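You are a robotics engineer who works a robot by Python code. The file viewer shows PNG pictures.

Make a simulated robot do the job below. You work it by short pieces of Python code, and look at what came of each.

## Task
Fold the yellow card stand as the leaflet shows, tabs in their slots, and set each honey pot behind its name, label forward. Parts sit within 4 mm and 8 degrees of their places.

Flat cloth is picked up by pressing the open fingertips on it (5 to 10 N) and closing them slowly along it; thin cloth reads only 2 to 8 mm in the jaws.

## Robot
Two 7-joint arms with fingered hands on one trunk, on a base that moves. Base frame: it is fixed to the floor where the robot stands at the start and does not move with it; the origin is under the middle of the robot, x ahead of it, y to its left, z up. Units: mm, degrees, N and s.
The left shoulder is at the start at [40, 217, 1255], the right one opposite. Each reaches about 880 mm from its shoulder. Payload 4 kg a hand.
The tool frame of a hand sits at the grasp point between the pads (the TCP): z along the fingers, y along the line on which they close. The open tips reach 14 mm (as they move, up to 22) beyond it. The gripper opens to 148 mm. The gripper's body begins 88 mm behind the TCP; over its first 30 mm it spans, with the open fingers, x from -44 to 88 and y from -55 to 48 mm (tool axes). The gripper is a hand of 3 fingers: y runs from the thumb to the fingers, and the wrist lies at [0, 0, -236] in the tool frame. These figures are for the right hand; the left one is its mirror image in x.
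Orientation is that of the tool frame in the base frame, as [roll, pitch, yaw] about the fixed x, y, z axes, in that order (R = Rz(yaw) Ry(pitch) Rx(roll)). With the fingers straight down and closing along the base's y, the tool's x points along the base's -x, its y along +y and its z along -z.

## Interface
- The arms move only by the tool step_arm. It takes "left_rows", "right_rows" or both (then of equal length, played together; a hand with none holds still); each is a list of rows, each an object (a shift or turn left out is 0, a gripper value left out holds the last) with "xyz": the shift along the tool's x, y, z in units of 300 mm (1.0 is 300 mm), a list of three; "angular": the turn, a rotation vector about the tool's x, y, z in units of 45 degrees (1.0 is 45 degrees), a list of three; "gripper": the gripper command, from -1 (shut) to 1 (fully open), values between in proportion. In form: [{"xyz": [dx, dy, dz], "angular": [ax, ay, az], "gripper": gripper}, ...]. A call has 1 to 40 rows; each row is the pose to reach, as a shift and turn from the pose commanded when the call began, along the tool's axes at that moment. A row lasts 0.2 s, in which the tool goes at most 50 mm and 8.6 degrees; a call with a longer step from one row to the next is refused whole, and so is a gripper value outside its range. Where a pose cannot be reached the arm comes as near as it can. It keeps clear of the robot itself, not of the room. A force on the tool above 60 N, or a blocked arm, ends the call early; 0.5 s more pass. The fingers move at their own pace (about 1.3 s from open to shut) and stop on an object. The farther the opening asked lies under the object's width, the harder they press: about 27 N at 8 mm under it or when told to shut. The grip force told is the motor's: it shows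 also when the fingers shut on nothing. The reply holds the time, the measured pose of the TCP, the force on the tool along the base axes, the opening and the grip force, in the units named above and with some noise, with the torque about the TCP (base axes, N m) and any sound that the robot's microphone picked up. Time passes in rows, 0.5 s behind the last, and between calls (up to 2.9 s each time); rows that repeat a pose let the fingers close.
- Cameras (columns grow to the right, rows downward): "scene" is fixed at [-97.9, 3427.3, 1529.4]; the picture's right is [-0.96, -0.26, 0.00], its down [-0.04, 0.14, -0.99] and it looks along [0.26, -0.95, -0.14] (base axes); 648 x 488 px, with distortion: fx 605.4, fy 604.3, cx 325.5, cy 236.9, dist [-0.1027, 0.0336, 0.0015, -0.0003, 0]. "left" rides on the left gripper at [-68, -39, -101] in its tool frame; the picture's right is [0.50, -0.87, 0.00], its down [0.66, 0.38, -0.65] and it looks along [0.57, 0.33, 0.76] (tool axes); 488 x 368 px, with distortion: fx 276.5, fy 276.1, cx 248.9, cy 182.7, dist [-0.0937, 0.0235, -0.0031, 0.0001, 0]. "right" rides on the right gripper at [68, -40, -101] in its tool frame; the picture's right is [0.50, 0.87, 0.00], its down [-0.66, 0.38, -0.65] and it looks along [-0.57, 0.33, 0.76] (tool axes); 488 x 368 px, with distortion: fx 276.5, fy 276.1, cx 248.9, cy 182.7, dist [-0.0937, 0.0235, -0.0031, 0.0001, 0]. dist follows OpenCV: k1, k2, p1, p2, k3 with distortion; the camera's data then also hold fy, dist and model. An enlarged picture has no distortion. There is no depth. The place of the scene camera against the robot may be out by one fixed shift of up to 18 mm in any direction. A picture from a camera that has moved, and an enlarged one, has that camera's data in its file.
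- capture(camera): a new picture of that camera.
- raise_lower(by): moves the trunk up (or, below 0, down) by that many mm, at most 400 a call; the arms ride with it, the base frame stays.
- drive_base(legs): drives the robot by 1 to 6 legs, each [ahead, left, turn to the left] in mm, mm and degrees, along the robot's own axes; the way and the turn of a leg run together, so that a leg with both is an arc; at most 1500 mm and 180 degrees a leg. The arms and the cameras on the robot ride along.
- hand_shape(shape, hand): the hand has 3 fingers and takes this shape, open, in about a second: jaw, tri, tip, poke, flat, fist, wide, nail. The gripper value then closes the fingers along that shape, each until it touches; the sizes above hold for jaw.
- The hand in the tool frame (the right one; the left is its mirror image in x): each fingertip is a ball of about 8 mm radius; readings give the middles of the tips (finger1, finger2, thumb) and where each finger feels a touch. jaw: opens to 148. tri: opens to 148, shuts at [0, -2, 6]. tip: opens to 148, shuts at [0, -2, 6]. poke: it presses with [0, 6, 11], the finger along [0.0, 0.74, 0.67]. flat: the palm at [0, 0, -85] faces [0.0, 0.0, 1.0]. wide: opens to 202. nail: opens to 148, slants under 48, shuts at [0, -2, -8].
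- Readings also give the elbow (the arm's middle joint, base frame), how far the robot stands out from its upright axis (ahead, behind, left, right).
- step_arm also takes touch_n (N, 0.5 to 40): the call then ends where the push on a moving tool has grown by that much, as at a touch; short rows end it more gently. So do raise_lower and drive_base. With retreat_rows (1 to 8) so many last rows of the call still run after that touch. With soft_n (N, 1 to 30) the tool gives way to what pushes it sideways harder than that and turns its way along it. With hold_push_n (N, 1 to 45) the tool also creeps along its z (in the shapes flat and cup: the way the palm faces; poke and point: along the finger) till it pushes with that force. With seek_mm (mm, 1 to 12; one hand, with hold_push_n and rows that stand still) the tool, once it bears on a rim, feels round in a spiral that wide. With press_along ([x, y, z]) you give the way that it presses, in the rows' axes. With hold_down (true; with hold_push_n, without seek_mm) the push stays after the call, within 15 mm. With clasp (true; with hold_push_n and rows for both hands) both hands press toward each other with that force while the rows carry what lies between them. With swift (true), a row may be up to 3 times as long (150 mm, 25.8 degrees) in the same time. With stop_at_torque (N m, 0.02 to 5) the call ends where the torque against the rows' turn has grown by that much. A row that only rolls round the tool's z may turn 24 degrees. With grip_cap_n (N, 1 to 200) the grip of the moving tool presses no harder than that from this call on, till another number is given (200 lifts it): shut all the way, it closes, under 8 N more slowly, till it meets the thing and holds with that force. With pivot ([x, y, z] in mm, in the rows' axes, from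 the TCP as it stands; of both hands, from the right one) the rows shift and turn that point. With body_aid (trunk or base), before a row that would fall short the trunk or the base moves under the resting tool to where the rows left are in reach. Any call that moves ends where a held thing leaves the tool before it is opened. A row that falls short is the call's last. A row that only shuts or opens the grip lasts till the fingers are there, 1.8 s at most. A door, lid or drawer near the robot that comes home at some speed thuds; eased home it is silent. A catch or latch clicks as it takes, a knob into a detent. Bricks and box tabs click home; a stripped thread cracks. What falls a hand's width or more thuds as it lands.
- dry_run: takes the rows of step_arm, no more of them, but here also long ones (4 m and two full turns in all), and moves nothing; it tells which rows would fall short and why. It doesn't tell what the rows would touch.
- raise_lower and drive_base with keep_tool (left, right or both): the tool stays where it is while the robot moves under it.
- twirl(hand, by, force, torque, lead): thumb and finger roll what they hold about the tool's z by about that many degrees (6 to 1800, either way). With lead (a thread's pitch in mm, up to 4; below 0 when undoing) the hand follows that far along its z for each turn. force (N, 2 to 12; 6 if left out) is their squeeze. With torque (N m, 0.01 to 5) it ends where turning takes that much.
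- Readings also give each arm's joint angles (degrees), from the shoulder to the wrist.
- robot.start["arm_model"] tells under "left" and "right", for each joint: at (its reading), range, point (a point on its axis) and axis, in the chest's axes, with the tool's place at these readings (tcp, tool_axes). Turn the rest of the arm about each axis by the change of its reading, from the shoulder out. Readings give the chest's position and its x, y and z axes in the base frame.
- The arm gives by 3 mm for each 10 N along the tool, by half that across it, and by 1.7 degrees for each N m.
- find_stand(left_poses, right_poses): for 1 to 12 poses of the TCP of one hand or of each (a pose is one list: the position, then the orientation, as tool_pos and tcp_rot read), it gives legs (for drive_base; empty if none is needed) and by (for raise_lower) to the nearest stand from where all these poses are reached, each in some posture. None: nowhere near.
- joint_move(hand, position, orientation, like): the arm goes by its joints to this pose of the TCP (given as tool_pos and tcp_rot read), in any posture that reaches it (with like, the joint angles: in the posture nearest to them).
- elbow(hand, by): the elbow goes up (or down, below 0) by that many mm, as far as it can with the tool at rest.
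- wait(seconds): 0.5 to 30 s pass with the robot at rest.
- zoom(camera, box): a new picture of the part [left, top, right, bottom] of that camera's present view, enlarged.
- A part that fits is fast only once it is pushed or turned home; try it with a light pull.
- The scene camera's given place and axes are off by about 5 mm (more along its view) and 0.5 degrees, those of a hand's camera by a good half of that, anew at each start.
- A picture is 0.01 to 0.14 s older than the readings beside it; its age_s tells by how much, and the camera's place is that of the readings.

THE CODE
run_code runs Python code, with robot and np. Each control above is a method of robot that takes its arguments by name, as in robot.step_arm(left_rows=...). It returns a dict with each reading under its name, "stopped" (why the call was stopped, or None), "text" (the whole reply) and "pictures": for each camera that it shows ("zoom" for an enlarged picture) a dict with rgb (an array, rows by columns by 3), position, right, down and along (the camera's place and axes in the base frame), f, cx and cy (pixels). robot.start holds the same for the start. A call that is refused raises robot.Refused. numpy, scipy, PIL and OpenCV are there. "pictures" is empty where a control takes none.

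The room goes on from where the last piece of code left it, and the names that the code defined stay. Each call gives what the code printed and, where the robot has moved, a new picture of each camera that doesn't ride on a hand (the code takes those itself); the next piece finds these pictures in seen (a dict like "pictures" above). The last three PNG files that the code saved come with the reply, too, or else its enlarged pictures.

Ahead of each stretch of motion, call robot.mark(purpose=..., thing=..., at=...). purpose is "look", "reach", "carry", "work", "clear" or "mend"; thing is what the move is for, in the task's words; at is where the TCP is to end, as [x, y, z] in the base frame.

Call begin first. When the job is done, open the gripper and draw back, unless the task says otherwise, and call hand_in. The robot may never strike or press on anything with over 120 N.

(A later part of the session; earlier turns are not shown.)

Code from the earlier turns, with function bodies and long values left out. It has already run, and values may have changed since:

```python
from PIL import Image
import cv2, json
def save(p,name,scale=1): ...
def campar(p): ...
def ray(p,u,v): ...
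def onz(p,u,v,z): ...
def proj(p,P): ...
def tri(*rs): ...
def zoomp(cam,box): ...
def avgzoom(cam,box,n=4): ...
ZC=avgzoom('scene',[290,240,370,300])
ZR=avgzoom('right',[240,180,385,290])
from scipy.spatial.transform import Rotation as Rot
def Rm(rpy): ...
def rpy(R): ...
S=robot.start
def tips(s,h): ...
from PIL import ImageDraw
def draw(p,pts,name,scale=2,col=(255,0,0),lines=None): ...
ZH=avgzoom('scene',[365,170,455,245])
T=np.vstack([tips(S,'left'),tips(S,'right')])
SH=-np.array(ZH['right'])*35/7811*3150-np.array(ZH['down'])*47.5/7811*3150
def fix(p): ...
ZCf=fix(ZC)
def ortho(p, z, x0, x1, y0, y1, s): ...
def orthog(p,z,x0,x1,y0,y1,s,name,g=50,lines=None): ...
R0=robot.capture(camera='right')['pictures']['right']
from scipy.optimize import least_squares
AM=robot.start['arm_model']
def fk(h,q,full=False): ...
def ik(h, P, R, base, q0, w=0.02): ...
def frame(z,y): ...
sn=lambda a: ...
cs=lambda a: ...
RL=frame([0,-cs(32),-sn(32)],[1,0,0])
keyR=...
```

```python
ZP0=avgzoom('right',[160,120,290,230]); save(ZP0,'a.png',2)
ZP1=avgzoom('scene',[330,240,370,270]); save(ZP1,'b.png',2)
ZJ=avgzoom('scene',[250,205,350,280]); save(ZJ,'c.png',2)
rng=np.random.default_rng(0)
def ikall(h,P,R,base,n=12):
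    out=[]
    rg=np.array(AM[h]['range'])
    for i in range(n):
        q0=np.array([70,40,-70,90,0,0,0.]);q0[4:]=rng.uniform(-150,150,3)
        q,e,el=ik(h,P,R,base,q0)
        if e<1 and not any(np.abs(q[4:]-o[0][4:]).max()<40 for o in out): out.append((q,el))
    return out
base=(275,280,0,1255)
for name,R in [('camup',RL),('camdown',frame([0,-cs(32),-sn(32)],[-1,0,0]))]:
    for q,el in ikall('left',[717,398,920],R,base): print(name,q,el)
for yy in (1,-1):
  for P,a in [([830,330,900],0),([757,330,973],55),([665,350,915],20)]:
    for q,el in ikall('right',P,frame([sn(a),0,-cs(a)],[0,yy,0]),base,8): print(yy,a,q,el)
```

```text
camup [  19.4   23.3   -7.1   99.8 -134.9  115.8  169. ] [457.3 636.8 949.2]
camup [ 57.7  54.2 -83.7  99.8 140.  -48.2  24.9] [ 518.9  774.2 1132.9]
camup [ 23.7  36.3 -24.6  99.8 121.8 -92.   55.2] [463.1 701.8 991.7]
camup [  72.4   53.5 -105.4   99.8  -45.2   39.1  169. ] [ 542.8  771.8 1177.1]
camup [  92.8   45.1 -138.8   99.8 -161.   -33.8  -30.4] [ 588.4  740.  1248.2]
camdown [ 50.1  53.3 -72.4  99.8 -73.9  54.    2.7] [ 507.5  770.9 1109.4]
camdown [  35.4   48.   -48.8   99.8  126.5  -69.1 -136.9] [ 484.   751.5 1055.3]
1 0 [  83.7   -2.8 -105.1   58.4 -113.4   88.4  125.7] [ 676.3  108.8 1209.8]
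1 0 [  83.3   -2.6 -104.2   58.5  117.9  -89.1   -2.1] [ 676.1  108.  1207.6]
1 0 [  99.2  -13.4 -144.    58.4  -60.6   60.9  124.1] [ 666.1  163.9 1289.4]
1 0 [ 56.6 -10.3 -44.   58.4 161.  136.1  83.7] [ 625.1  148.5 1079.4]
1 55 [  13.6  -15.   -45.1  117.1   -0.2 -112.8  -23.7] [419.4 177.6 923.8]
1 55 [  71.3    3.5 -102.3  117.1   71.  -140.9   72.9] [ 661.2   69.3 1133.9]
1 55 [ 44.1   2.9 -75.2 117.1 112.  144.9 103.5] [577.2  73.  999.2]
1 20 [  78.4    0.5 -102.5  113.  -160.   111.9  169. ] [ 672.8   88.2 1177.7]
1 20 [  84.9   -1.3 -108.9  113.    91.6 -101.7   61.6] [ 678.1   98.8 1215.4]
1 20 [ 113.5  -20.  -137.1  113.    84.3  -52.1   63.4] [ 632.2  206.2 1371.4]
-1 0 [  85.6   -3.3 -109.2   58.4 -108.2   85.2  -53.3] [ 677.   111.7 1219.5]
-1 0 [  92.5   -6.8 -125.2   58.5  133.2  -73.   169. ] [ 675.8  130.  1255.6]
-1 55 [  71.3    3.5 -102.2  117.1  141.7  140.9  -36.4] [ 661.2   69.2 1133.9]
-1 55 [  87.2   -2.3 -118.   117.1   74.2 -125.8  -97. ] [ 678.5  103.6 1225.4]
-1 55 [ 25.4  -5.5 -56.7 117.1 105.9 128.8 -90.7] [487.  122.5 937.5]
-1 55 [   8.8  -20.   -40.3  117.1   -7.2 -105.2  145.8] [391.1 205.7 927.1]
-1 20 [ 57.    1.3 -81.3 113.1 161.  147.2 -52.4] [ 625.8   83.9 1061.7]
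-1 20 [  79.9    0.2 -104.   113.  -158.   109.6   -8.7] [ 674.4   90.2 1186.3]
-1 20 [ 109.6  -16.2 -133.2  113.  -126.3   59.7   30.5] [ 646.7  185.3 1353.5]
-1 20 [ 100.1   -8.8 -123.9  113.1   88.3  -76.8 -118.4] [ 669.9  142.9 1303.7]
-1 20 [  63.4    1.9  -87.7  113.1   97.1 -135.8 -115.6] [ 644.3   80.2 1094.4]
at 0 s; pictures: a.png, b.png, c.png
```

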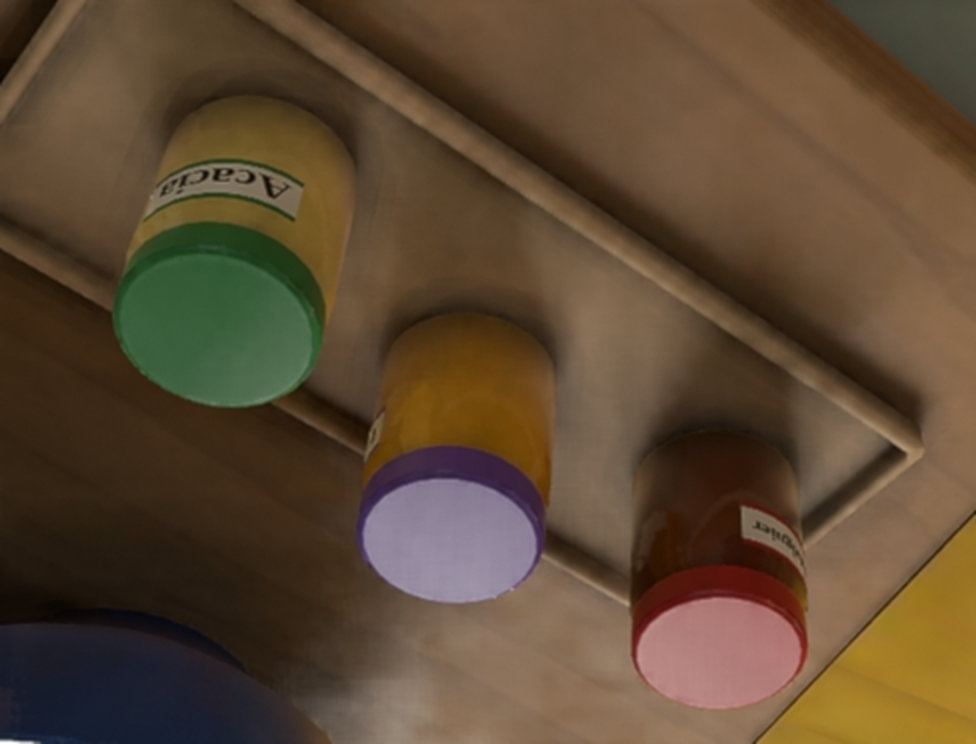

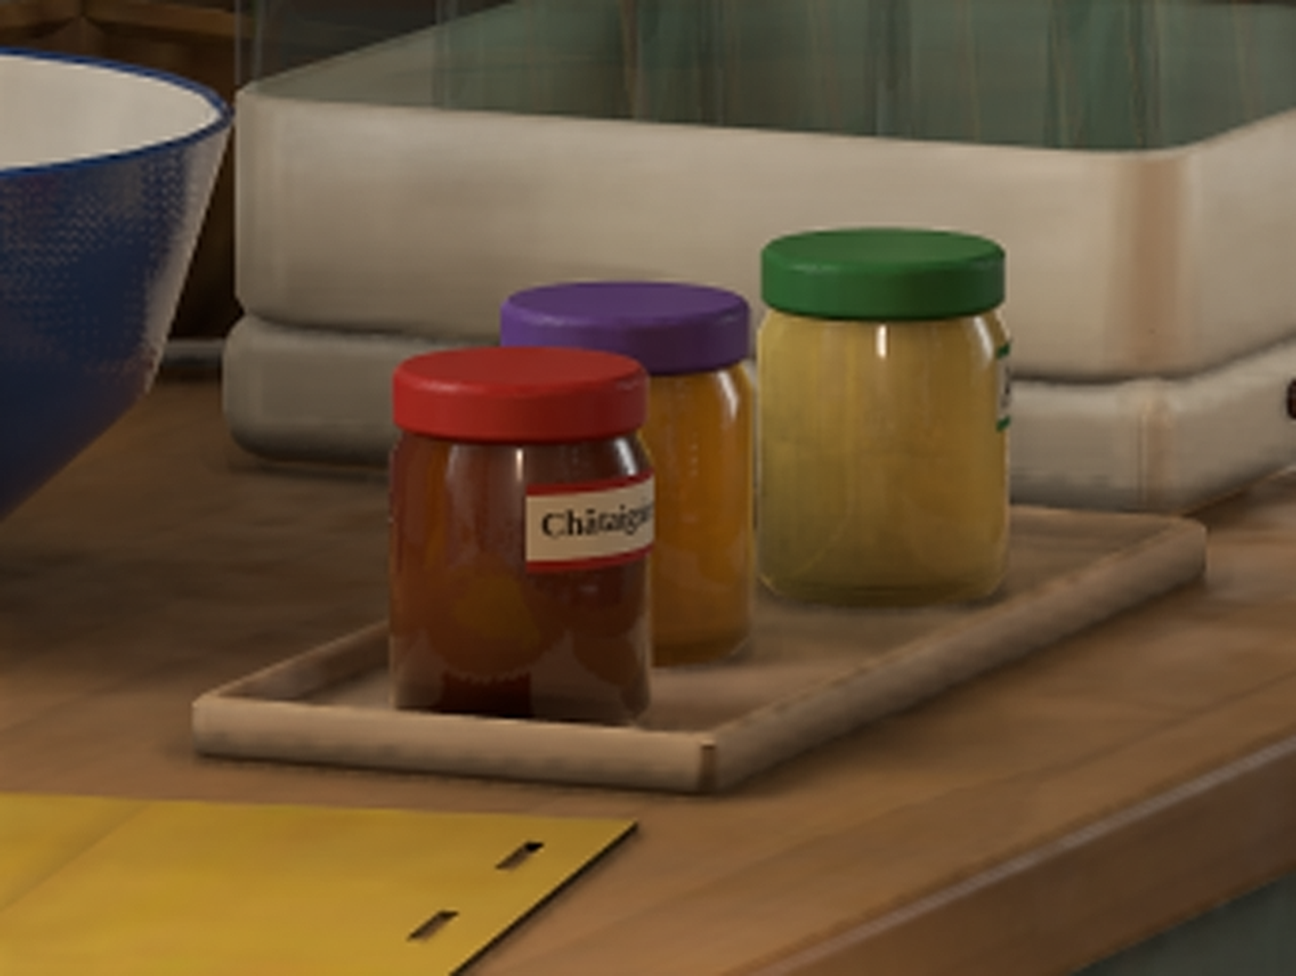

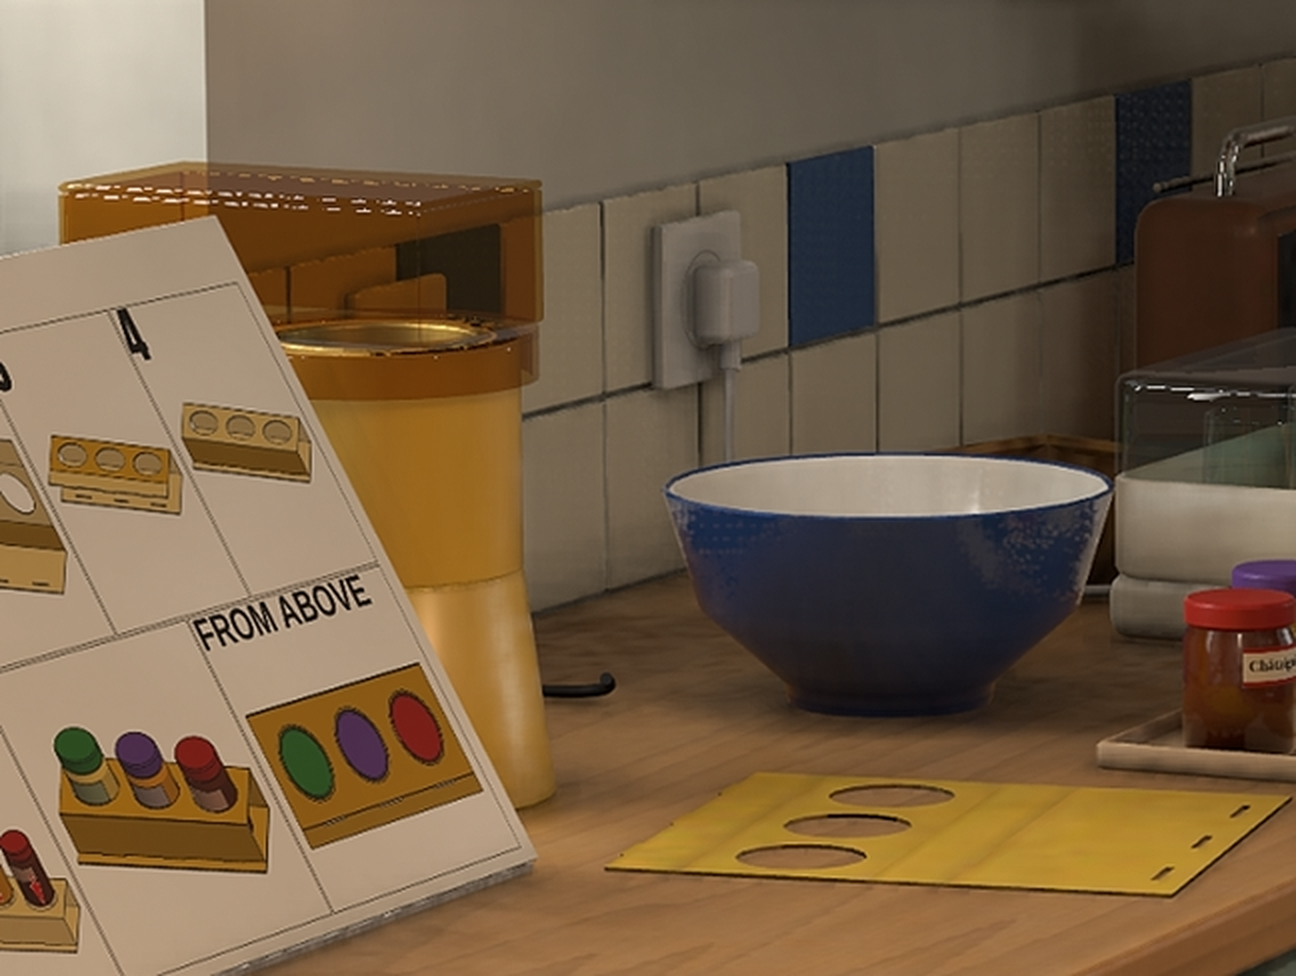

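```python
robot.mark(purpose='reach',thing='yellow card stand',at=[830,330,905])
s=robot.hand_shape(shape='nail',hand='right');print(s['text'])
s=robot.hand_shape(shape='tip',hand='left');print(s['text'])
save(robot.capture(camera='right')['pictures']['right'],'r.png',2)
```

```text
time: 0.9
left_tool_pos: [362.5, 271.5, 1154.0]
left_tcp_rot: [-179.9, -0.2, -180.0]
left_wrist_force: [-0.5, 1.0, -0.1]
left_moment: [0.02, 0.01, 0.0]
left_grip_width: 147.8
left_grasp_force: 0.1
left_shape: jaw
left_fingertips: [[-70.6, 40.7, 5.9], [70.4, 40.9, 5.6], [-0.1, -81.7, 6.1]]
left_joint angles: [109.3, 59.6, -84.7, 127.2, -113.3, 126.2, -64.5]
left_elbow: [237.8, 514.9, 1325.7]
right_tool_pos: [446.9, -66.2, 1219.9]
right_tcp_rot: [-179.9, -0.2, 180.0]
right_wrist_force: [0.0, 0.2, -0.1]
right_moment: [0.02, 0.0, 0.01]
right_grip_width: 147.9
right_grasp_force: 0.0
right_shape: nail
right_fingertips: [[70.6, 41.6, 5.5], [-71.1, 40.8, 6.1], [0.6, -82.1, 6.0]]
right_joint angles: [113.6, 22.3, -85.4, 97.4, -109.9, 124.6, 124.5]
right_elbow: [361.5, -329.6, 1399.4]
trunk travel left (down, up): [-425.0, 81.0]
robot x, y, heading: [1.3, 3.1, 0.1]
stands out: [530.0, 276.0, 583.0, 388.0]
chest position: [7.5, 1.8, 1254.8]
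chest axes: [[1.0, 0.0, -0.0042], [0.0, 1.0, -0.001], [0.0042, 0.001, 1.0]]
time: 1.8
left_tool_pos: [362.5, 271.5, 1154.0]
left_tcp_rot: [-179.9, -0.2, -180.0]
left_wrist_force: [-0.3, -1.0, 0.1]
left_moment: [-0.02, -0.05, 0.01]
left_grip_width: 147.8
left_grasp_force: 0.1
left_shape: tip
left_fingertips: [[-70.6, 40.7, 5.9], [70.4, 40.9, 5.6], [-0.1, -81.7, 6.1]]
left_joint angles: [109.3, 59.6, -84.7, 127.1, -113.3, 126.2, -64.5]
left_elbow: [237.8, 514.9, 1325.7]
right_tool_pos: [446.9, -66.3, 1219.9]
right_tcp_rot: [-179.9, -0.2, 180.0]
right_wrist_force: [0.0, -0.5, 0.9]
right_moment: [-0.01, 0.01, 0.01]
right_grip_width: 147.9
right_grasp_force: 0.2
right_shape: nail
right_fingertips: [[70.6, 41.6, 5.5], [-71.1, 40.8, 6.1], [0.6, -82.1, 6.0]]
right_joint angles: [113.6, 22.4, -85.4, 97.4, -109.9, 124.6, 124.5]
right_elbow: [361.5, -329.6, 1399.4]
trunk travel left (down, up): [-425.0, 81.0]
robot x, y, heading: [1.3, 3.1, 0.1]
stands out: [530.0, 276.0, 583.0, 388.0]
chest position: [7.5, 1.8, 1254.8]
chest axes: [[1.0, 0.0, -0.0042], [0.0, 1.0, -0.001], [0.0042, 0.001, 1.0]]
at 2 s; pictures: scene, r.png
```

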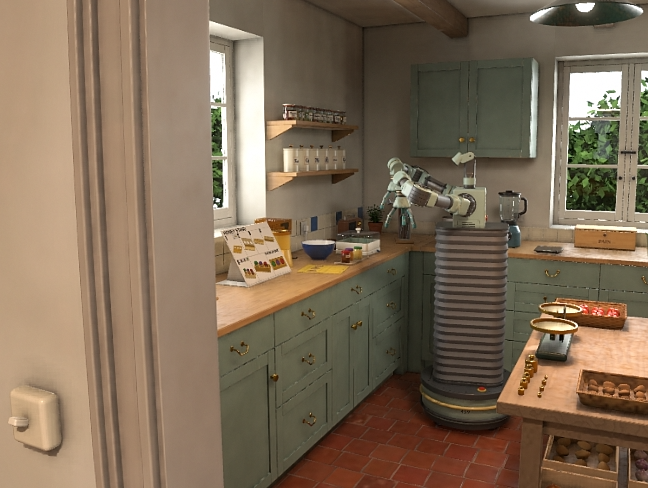

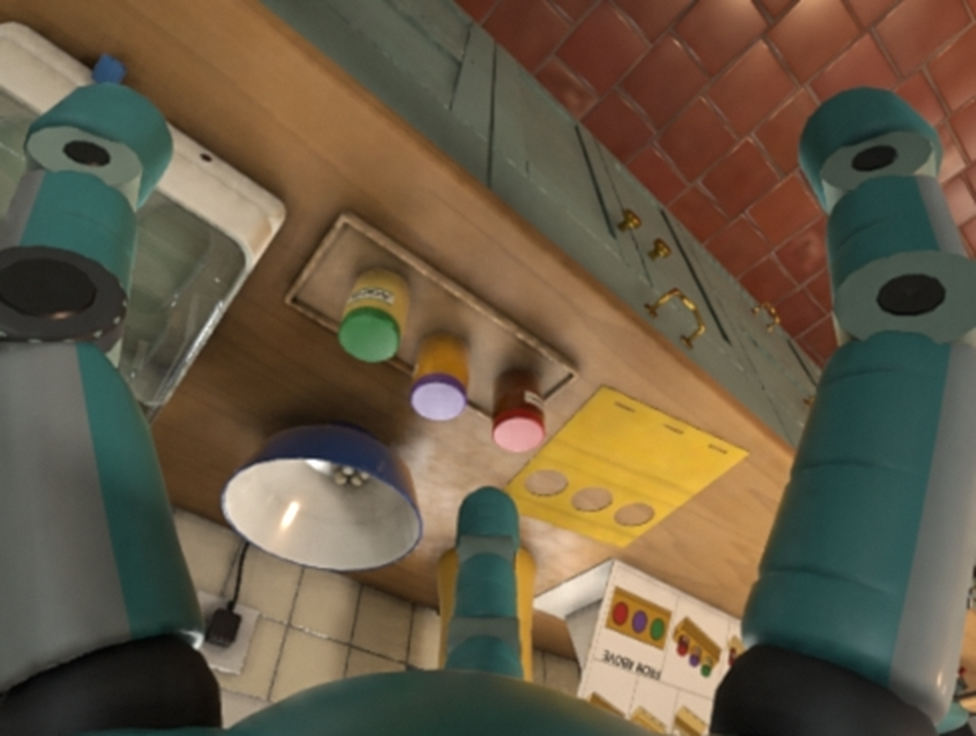

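```python
def track(h,poses,base,q):
    out=[]
    for P,R in poses:
        q,e,el=ik(h,P,R,base,q);out.append((q,e,el))
    return out
for base in [(235,290,0,1255),(235,340,0,1255),(235,290,-9,1255),(235,290,0,1180),(235,340,0,1180),(270,340,0,1180),(235,340,0,1120)]:
    print(base)
    q,e,el=ik('left',[717,398,920],RL,base,np.array(AM['left']['at']),w=.005);print(' L',q,round(e,1),el)
    q=np.array(AM['right']['at'])
    for yy in (1,-1):
        q0=q.copy()
        if yy<0:q0[6]-=180
        o=track('right',[([830,330,900],frame([0,0,-1],[0,yy,0])),([790,330,965],frame([sn(30),0,-cs(30)],[0,yy,0])),([665,350,915],frame([sn(10),0,-cs(10)],[0,yy,0])),([670,-60,965],frame([0,0,-1],[0,yy,0]))],base,q0)
        for a in o: print('  R',yy,a[0],round(a[1],1))
```

```text
(235, 290, 0, 1255)
 L [  44.4   46.1  -58.1   96.4  -90.    63.8 -169. ] 20.3 [ 477.9  751.  1074.4]
  R 1 [  79.7   -6.5  -96.4   41.8 -121.4   94.7  110.6] 0.0
  R 1 [  82.8    7.3  -97.1   95.6 -158.9  100.5  151.9] 0.0
  R 1 [  76.6    4.8  -94.9  101.5 -148.1  107.1  154. ] 0.0
  R 1 [  83.2   64.   -91.8  111.1 -126.8  101.1  106.2] 0.0
  R -1 [  79.7   -6.5  -96.4   41.8 -121.4   94.7  -69.4] 0.0
  R -1 [  82.8    7.3  -97.1   95.6 -158.9  100.5  -28.1] 0.0
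  R -1 [  76.6    4.8  -94.9  101.5 -148.1  107.1  -26. ] 0.0
  R -1 [  83.2   64.   -91.8  111.1 -126.8  101.1  -73.8] 0.0
(235, 340, 0, 1255)
 L [  46.1   40.6  -60.7   93.6  -90.    62.2 -169. ] 2.9 [ 499.   773.1 1063.8]
  R 1 [  80.     2.4  -96.1   52.8 -122.4   94.6  112.8] 0.0
  R 1 [  82.3   15.1  -96.4  102.1 -160.   100.3  150.6] 0.0
  R 1 [  76.4   12.6  -94.8  108.5 -148.9  107.1  153.2] 0.0
  R 1 [  82.9   68.7  -91.3  106.7 -125.6  100.3   97.4] 0.0
  R -1 [  80.     2.5  -96.1   52.8 -122.4   94.6  -67.2] 0.0
  R -1 [  82.3   15.1  -96.4  102.2 -160.   100.3  -29.4] 0.0
  R -1 [  76.4   12.7  -94.8  108.6 -148.9  107.1  -26.8] 0.0
  R -1 [  82.9   68.7  -91.3  106.7 -125.6  100.3  -82.6] 0.0
(235, 290, -9, 1255)
 L [  30.4   54.9  -43.5  102.   -90.    63.  -169. ] 14.2 [ 486.5  758.7 1072.1]
  R 1 [  77.1  -20.   -90.1   27.9 -128.6   95.9  100.6] 13.3
  R 1 [  79.3   -2.9  -93.    87.  -161.   100.1  143.1] 0.0
  R 1 [  74.1   -4.6  -92.7   93.8 -150.7  109.   144.8] 0.0
  R 1 [  81.4   50.5  -88.1  103.4 -129.4  105.1  100.8] 0.0
  R -1 [  77.1  -20.   -90.1   27.9 -128.6   95.9  -79.4] 13.3
  R -1 [  79.3   -2.9  -93.    87.  -161.   100.1  -36.9] 0.0
  R -1 [  74.1   -4.5  -92.7   93.8 -150.7  109.   -35.2] 0.0
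  R -1 [  81.4   50.6  -88.1  103.4 -129.4  105.1  -79.2] 0.0
(235, 290, 0, 1180)
 L [  47.9   46.7  -51.5   98.3  -90.    73.7 -169. ] 0.4 [ 487.6  755.2 1016.9]
  R 1 [  87.3   -4.3  -95.6   48.  -119.8  101.7  110.8] 0.0
  R 1 [  91.3    7.7  -94.2   97.7 -151.9  104.5  149.1] 0.0
  R 1 [  85.1    4.9  -91.   104.4 -141.1  111.6  153.1] 0.0
  R 1 [  93.8   64.4  -91.5  111.9 -123.9  111.5  101.2] 0.0
  R -1 [  87.3   -4.3  -95.6   48.  -119.8  101.7  -69.2] 0.0
  R -1 [  91.3    7.7  -94.2   97.7 -151.9  104.5  -30.9] 0.0
  R -1 [  85.1    4.9  -91.   104.4 -141.1  111.6  -26.9] 0.0
  R -1 [  93.8   64.4  -91.5  111.9 -123.9  111.5  -78.8] 0.0
(235, 340, 0, 1180)
 L [  54.7   44.   -62.7  100.1  -87.5   63.2 -160.9] 0.0 [ 514.2  789.6 1031.1]
  R 1 [  87.5    4.2  -95.4   57.7 -120.4  101.4  112.2] 0.0
  R 1 [  90.9   15.5  -93.7  104.2 -152.6  104.3  147.9] 0.0
  R 1 [  85.    12.7  -90.9  111.6 -141.3  111.6  152.4] 0.0
  R 1 [  94.2   69.1  -92.   107.4 -124.4  111.8   91.8] 0.0
  R -1 [  87.5    4.2  -95.4   57.7 -120.4  101.4  -67.8] 0.0
  R -1 [  90.9   15.5  -93.7  104.2 -152.6  104.3  -32.1] 0.0
  R -1 [  85.    12.8  -90.9  111.6 -141.3  111.6  -27.6] 0.0
  R -1 [  94.2   69.1  -92.   107.4 -124.4  111.8  -88.2] 0.0
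(270, 340, 0, 1180)
 L [  55.7   48.4  -67.7  108.4  -86.2   55.9 -155.2] 0.0 [ 535.1  810.  1043.2]
  R 1 [  87.3    8.4  -94.6   70.8 -122.4  101.9  120.9] 0.0
  R 1 [  92.2   15.8  -95.2  111.7 -153.7  107.5  153.2] 0.0
  R 1 [  84.9   12.1  -91.4  118.3 -142.4  113.7  158.5] 0.0
  R 1 [  93.9   73.8  -91.1  115.  -124.6  112.5   94.4] 0.0
  R -1 [  87.3    8.4  -94.6   70.9 -122.4  101.9  -59.1] 0.0
  R -1 [  92.2   15.8  -95.2  111.7 -153.7  107.5  -26.8] 0.0
  R -1 [  84.9   12.1  -91.4  118.3 -142.4  113.7  -21.5] 0.0
  R -1 [  93.9   73.8  -91.1  114.9 -124.6  112.5  -85.6] 0.0
(235, 340, 0, 1120)
 L [  65.2   46.6  -68.2  103.7  -82.    61.6 -155.4] 0.0 [ 527.2  801.3 1018.7]
  R 1 [  93.5    4.4  -94.9   58.4 -118.3  106.8  109.8] 0.0
  R 1 [  97.5   15.5  -91.1  103.6 -146.7  107.2  144.4] 0.0
  R 1 [  91.7   12.7  -87.3  111.7 -135.1  115.   150.4] 0.0
  R 1 [ 104.1   68.1  -93.7  105.8 -123.7  120.9   86.6] 0.0
  R -1 [  93.5    4.4  -94.9   58.4 -118.3  106.8  -70.2] 0.0
  R -1 [  97.5   15.5  -91.1  103.6 -146.7  107.2  -35.6] 0.0
  R -1 [  91.7   12.7  -87.3  111.7 -135.1  115.   -29.6] 0.0
  R -1 [ 104.1   68.1  -93.7  105.8 -123.7  120.9  -93.5] 0.0
at 2 s; pictures: none, as the robot has not moved
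```

```python
robot.mark(purpose='reach',thing='yellow card stand',at=[696,266,1220])
s=robot.drive_base(legs=[[249,332,0]]);print(s['text'])
R1=robot.capture(camera='right')['pictures']['right'];L1=robot.capture(camera='left')['pictures']['left']
save(R1,'r.png',2);save(L1,'l.png',2)
```

```text
time: 4.9
left_tool_pos: [609.1, 617.8, 1152.0]
left_tcp_rot: [-179.8, -0.2, -179.5]
left_wrist_force: [1.3, -0.3, 0.1]
left_moment: [0.02, 0.0, 0.01]
left_grip_width: 147.8
left_grasp_force: 0.0
left_shape: tip
left_fingertips: [[-70.6, 40.7, 5.9], [70.4, 40.9, 5.6], [-0.1, -81.7, 6.1]]
left_joint angles: [109.3, 59.6, -84.8, 127.0, -113.4, 126.2, -64.6]
left_elbow: [481.9, 860.8, 1326.8]
right_tool_pos: [697.3, 279.5, 1220.1]
right_tcp_rot: [-179.8, -0.2, -179.5]
right_wrist_force: [-0.4, 0.6, 0.1]
right_moment: [-0.01, 0.0, -0.02]
right_grip_width: 147.9
right_grasp_force: 0.2
right_shape: nail
right_fingertips: [[70.6, 41.6, 5.5], [-71.1, 40.8, 6.1], [0.6, -82.1, 6.0]]
right_joint angles: [113.6, 22.3, -85.4, 97.4, -109.9, 124.6, 124.5]
right_elbow: [610.6, 17.8, 1397.8]
trunk travel left (down, up): [-425.0, 81.0]
robot x, y, heading: [250.5, 340.6, 0.6]
stands out: [531.0, 276.0, 584.0, 387.0]
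chest position: [255.0, 343.5, 1254.3]
chest axes: [[1.0, 0.0079, -0.0049], [-0.0079, 1.0, -0.002], [0.0049, 0.0021, 1.0]]
at 5 s; pictures: scene, r.png, l.png
```

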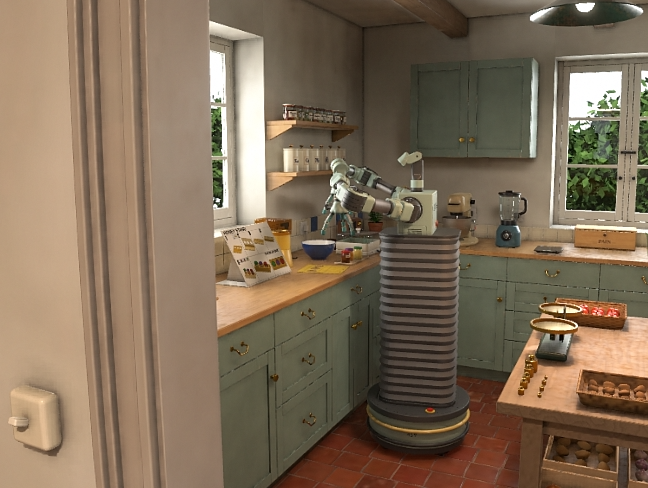

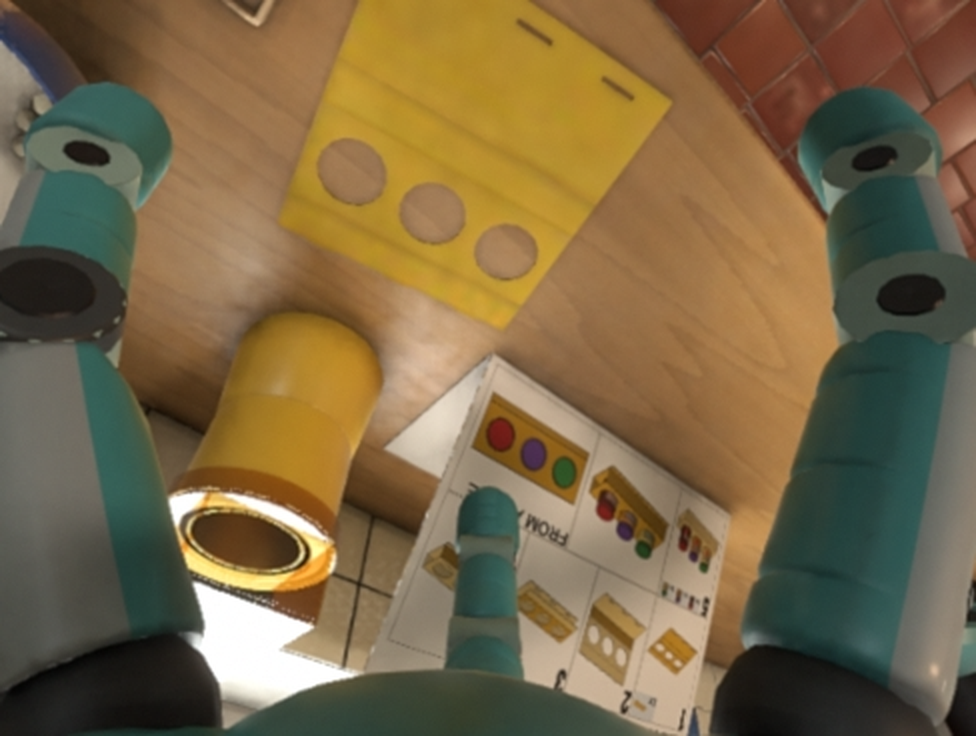

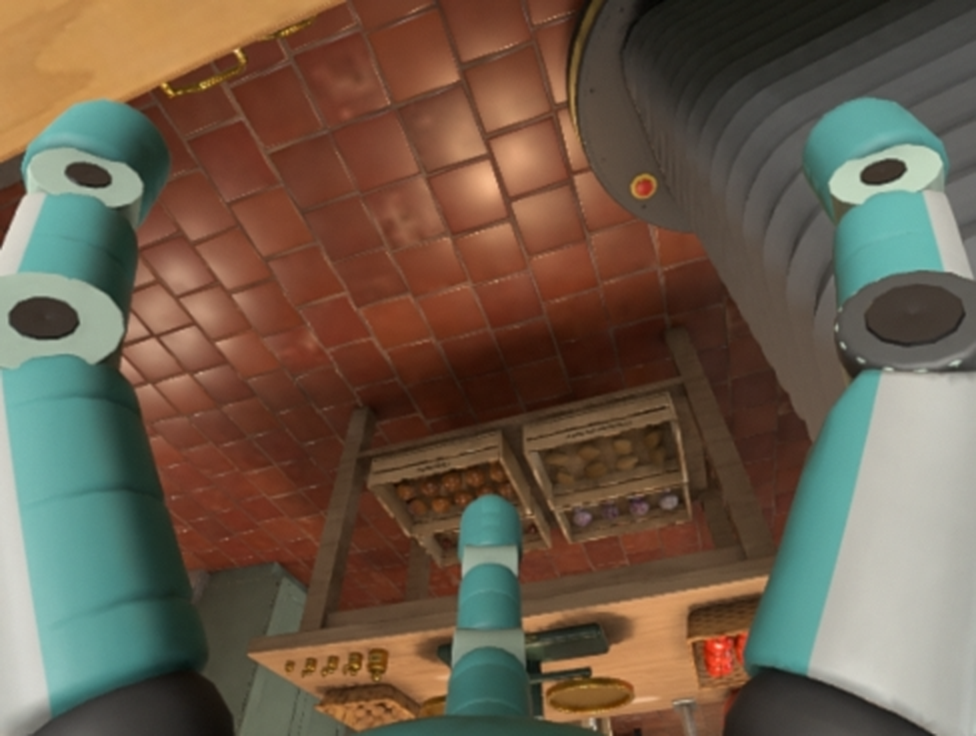

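```python
Z2=avgzoom('right',[130,0,350,170]); orthog(Z2,900,640,930,150,440,3.5,'b.png',g=20)
Z3=avgzoom('right',[200,170,380,368]); Image.fromarray(Z3['rgb'][::-1,::-1]).resize((1464,1104),Image.LANCZOS).save('a.png')
ZS2=avgzoom('scene',[310,170,400,245])
draw(fix(ZS2),np.vstack([tips(s,'left'),tips(s,'right')]),'c.png')
```

```text
at 5 s; pictures: b.png, a.png, c.png
```

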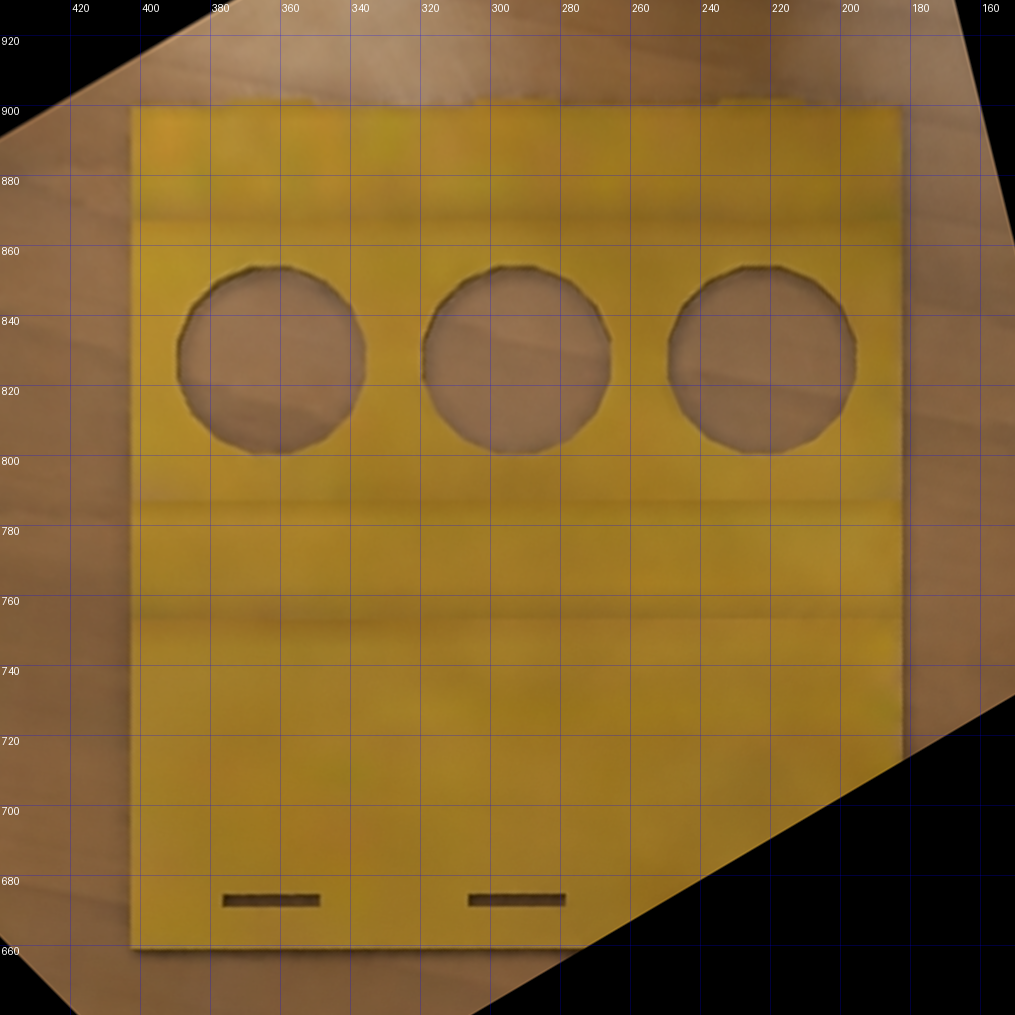

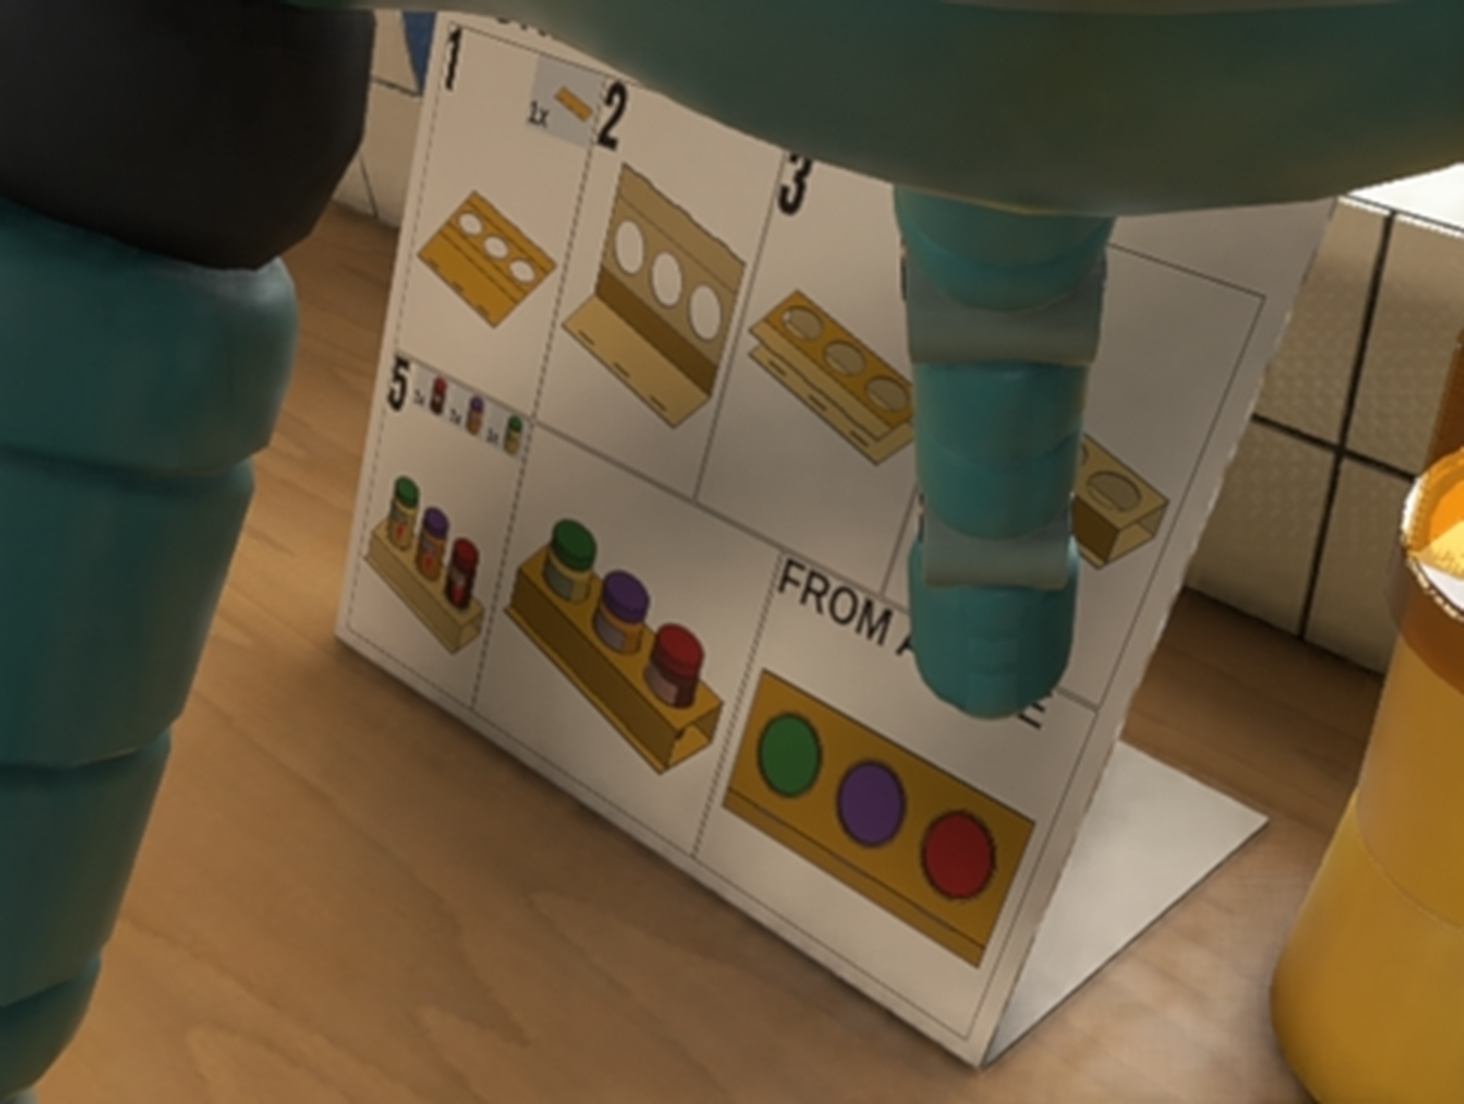

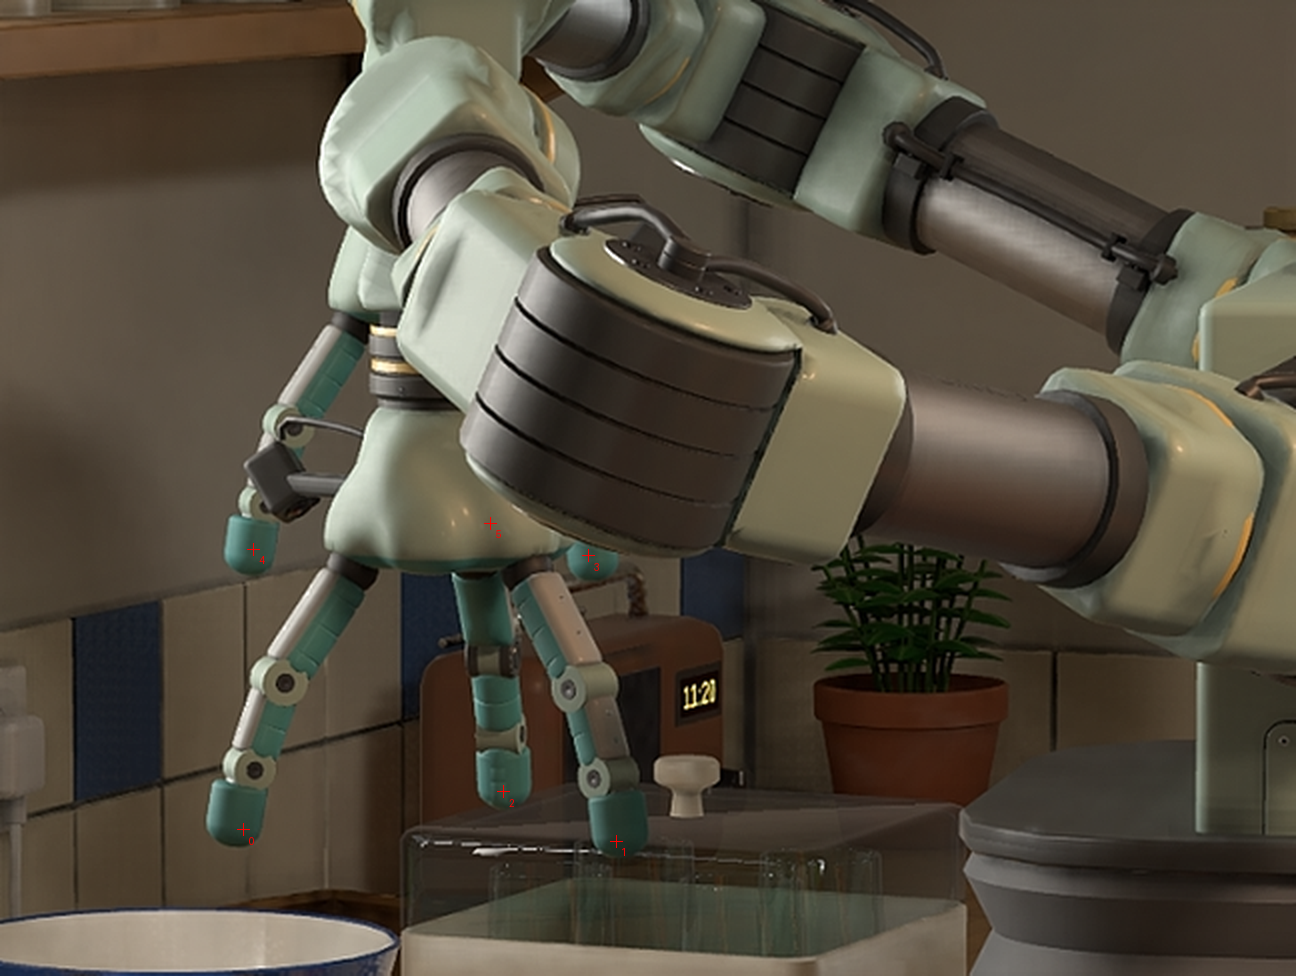

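```python
from scipy.spatial.transform import Slerp
from scipy.interpolate import PchipInterpolator
ST={'s':s}
CMD={h:(np.array(s[h+'_tool_pos'],float),Rm(s[h+'_tcp_rot'])) for h in('left','right')}
GW={'left':148.,'right':148.}
def meas(h,s=None):
    s=s or ST['s'];return np.array(s[h+'_tool_pos'],float),Rm(s[h+'_tcp_rot'])
def show(s,hands=('left','right')):
    print('t',s['time'],'stopped:',s['stopped'])
    for h in hands:
        print(' ',h,'pos',s[h+'_tool_pos'],'rot',s[h+'_tcp_rot'],'F',s[h+'_wrist_force'],'M',s[h+'_moment'],'w',s[h+'_grip_width'],'gf',s[h+'_grasp_force'])
        print('    tips',s[h+'_fingertips'],'q',s[h+'_joint angles'])
    known=('tool_pos','tcp_rot','wrist_force','_moment','grip_width','grasp_force','_shape','fingertips','joint angles','_elbow','trunk travel','robot x','stands out','chest ','time:')
    for ln in s['text'].split('\n'):
        if not any(k in ln.split(':')[0]+':' for k in known): print('  >',ln)
def path(h,wps,v=35,w=6.5,n=None,ease=True):
    # wps: list of (P,R,width or None); smooth rows through them, from the commanded pose
    Ps=[CMD[h][0]]+[np.array(a[0],float) for a in wps];Rs=[CMD[h][1]]+[a[1] for a in wps]
    G=[GW[h]]
    for a in wps: G.append(G[-1] if len(a)<3 or a[2] is None else a[2])
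    d=[max(np.linalg.norm(Ps[i+1]-Ps[i])/v,np.degrees(Rot.from_matrix(Rs[i].T@Rs[i+1]).magnitude())/w,abs(G[i+1]-G[i])/25,.05) for i in range(len(wps))]
    T=np.r_[0,np.cumsum(d)]
    if n is None: n=int(np.ceil(T[-1]*(1.12 if ease else 1)))+(1 if ease else 0)
    u=np.arange(1,n+1)/n
    if ease: u=u-.22*np.sin(2*np.pi*u)/(2*np.pi)
    t=np.clip(u*T[-1],0,T[-1])
    P=PchipInterpolator(T,np.array(Ps))(t) if len(Ps)>2 else Ps[0]+np.outer(t/T[-1],Ps[1]-Ps[0])
    R=Slerp(T,Rot.from_matrix(np.array(Rs)))(t).as_matrix();g=np.interp(t,T,G)
    return [(P[i],R[i],g[i]) for i in range(n)]
def torows(h,L):
    P0,R0=CMD[h];rows=[]
    for P,R,g in L:
        r={'xyz':[float(a) for a in R0.T@(np.array(P)-P0)/300],'angular':[float(a) for a in np.degrees(Rot.from_matrix(R0.T@R).as_rotvec())/45]}
        if g is not None: r['gripper']=float(np.clip(g/74-1,-1,1))
        rows.append(r)
    return rows
def nog(L): return [(a[0],a[1],None) for a in L]
def dry(left=None,right=None):
    kw={}
    if left: kw['left_rows']=torows('left',left)
    if right: kw['right_rows']=torows('right',right)
    t=robot.dry_run(**kw)['text'];print(t);return t
def go(left=None,right=None,quiet=False,**kw):
    hs=[]
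    if left: kw['left_rows']=torows('left',left);hs.append(('left',left))
    if right: kw['right_rows']=torows('right',right);hs.append(('right',right))
    s=robot.step_arm(**kw);ST['s']=s
    for h,L in hs:
        if s['stopped'] or 'hold_push_n' in kw or 'soft_n' in kw: CMD[h]=meas(h)
        else: CMD[h]=(np.array(L[-1][0],float),L[-1][1])
        gs=[a[2] for a in L if a[2] is not None]
        if gs: GW[h]=gs[-1]
    if not quiet: show(s,[h for h,_ in hs])
    return s
def cap(c): return robot.capture(camera=c)['pictures'][c]
DOWN=frame([0,0,-1],[0,1,0])
Rmid=Slerp([0,1],Rot.from_matrix([CMD['left'][1],RL]))(0.55).as_matrix()
Lp=path('left',[([690,520,1050],Rmid,48)],n=12)
Rp=path('right',[([790,300,1060],DOWN,28)],n=12)
dry(Lp,Rp)
```

```text
every row is in reach
left fingertips at the last pose, as now bent (base frame): [[765.0, 501.0, 1076.0], [675.0, 582.0, 1002.0], [629.0, 463.0, 1065.0]]
right fingertips at the last pose, as now bent (base frame): [[717.0, 339.0, 1055.0], [859.0, 339.0, 1055.0], [788.0, 216.0, 1054.0]]
at 5 s; pictures: scene
```

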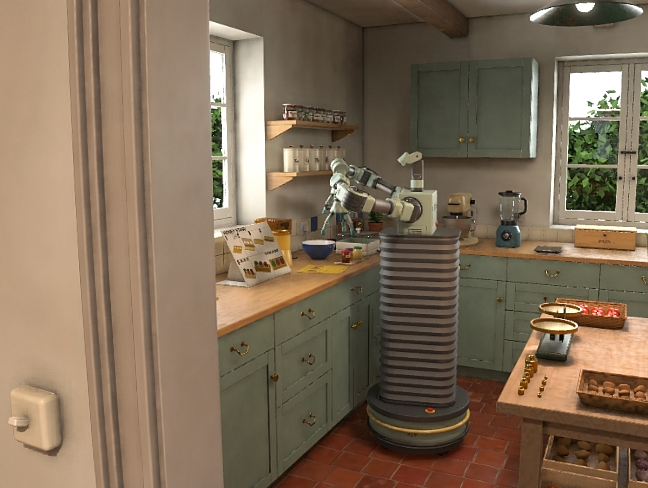

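```python
robot.mark(purpose='reach',thing='yellow card stand',at=[790,300,1060])
s=go(Lp,Rp)
R2=cap('right');L2=cap('left')
draw(R2,tips(s,'right'),'r.png');draw(L2,tips(s,'left'),'l.png')
Z=avgzoom('scene',[285,195,375,265]);draw(fix(Z),np.vstack([tips(s,'left'),tips(s,'right')]),'c.png')
```

```text
t 8.8 stopped: None
  left pos [689.1, 518.5, 1052.3] rot [-165.9, 31.2, 138.0] F [0.1, -0.1, -0.4] M [0.01, -0.01, -0.02] w 48.0 gf 0.0
    tips [[-26.6, 15.8, 5.9], [27.2, 16.0, 6.1], [-0.2, -31.8, 5.4]] q [79.3, 62.5, -77.2, 125.6, -108.9, 72.4, -94.8]
  right pos [788.3, 297.6, 1060.6] rot [179.9, 0.2, -179.9] F [0.3, 0.3, 0.2] M [0.01, -0.01, -0.01] w 25.9 gf 0.0
    tips [[18.0, 10.9, -7.6], [-18.0, 11.0, -8.1], [-0.1, -22.1, -8.2]] q [96.6, 16.7, -92.5, 83.7, -119.2, 109.4, 122.1]
  > left joints allow a turn about the tool's z of: [80.0, -310.0]
  > right joints allow a turn about the tool's z of: [70.0, -290.0]
at 9 s; pictures: scene, r.png, l.png, c.png
```

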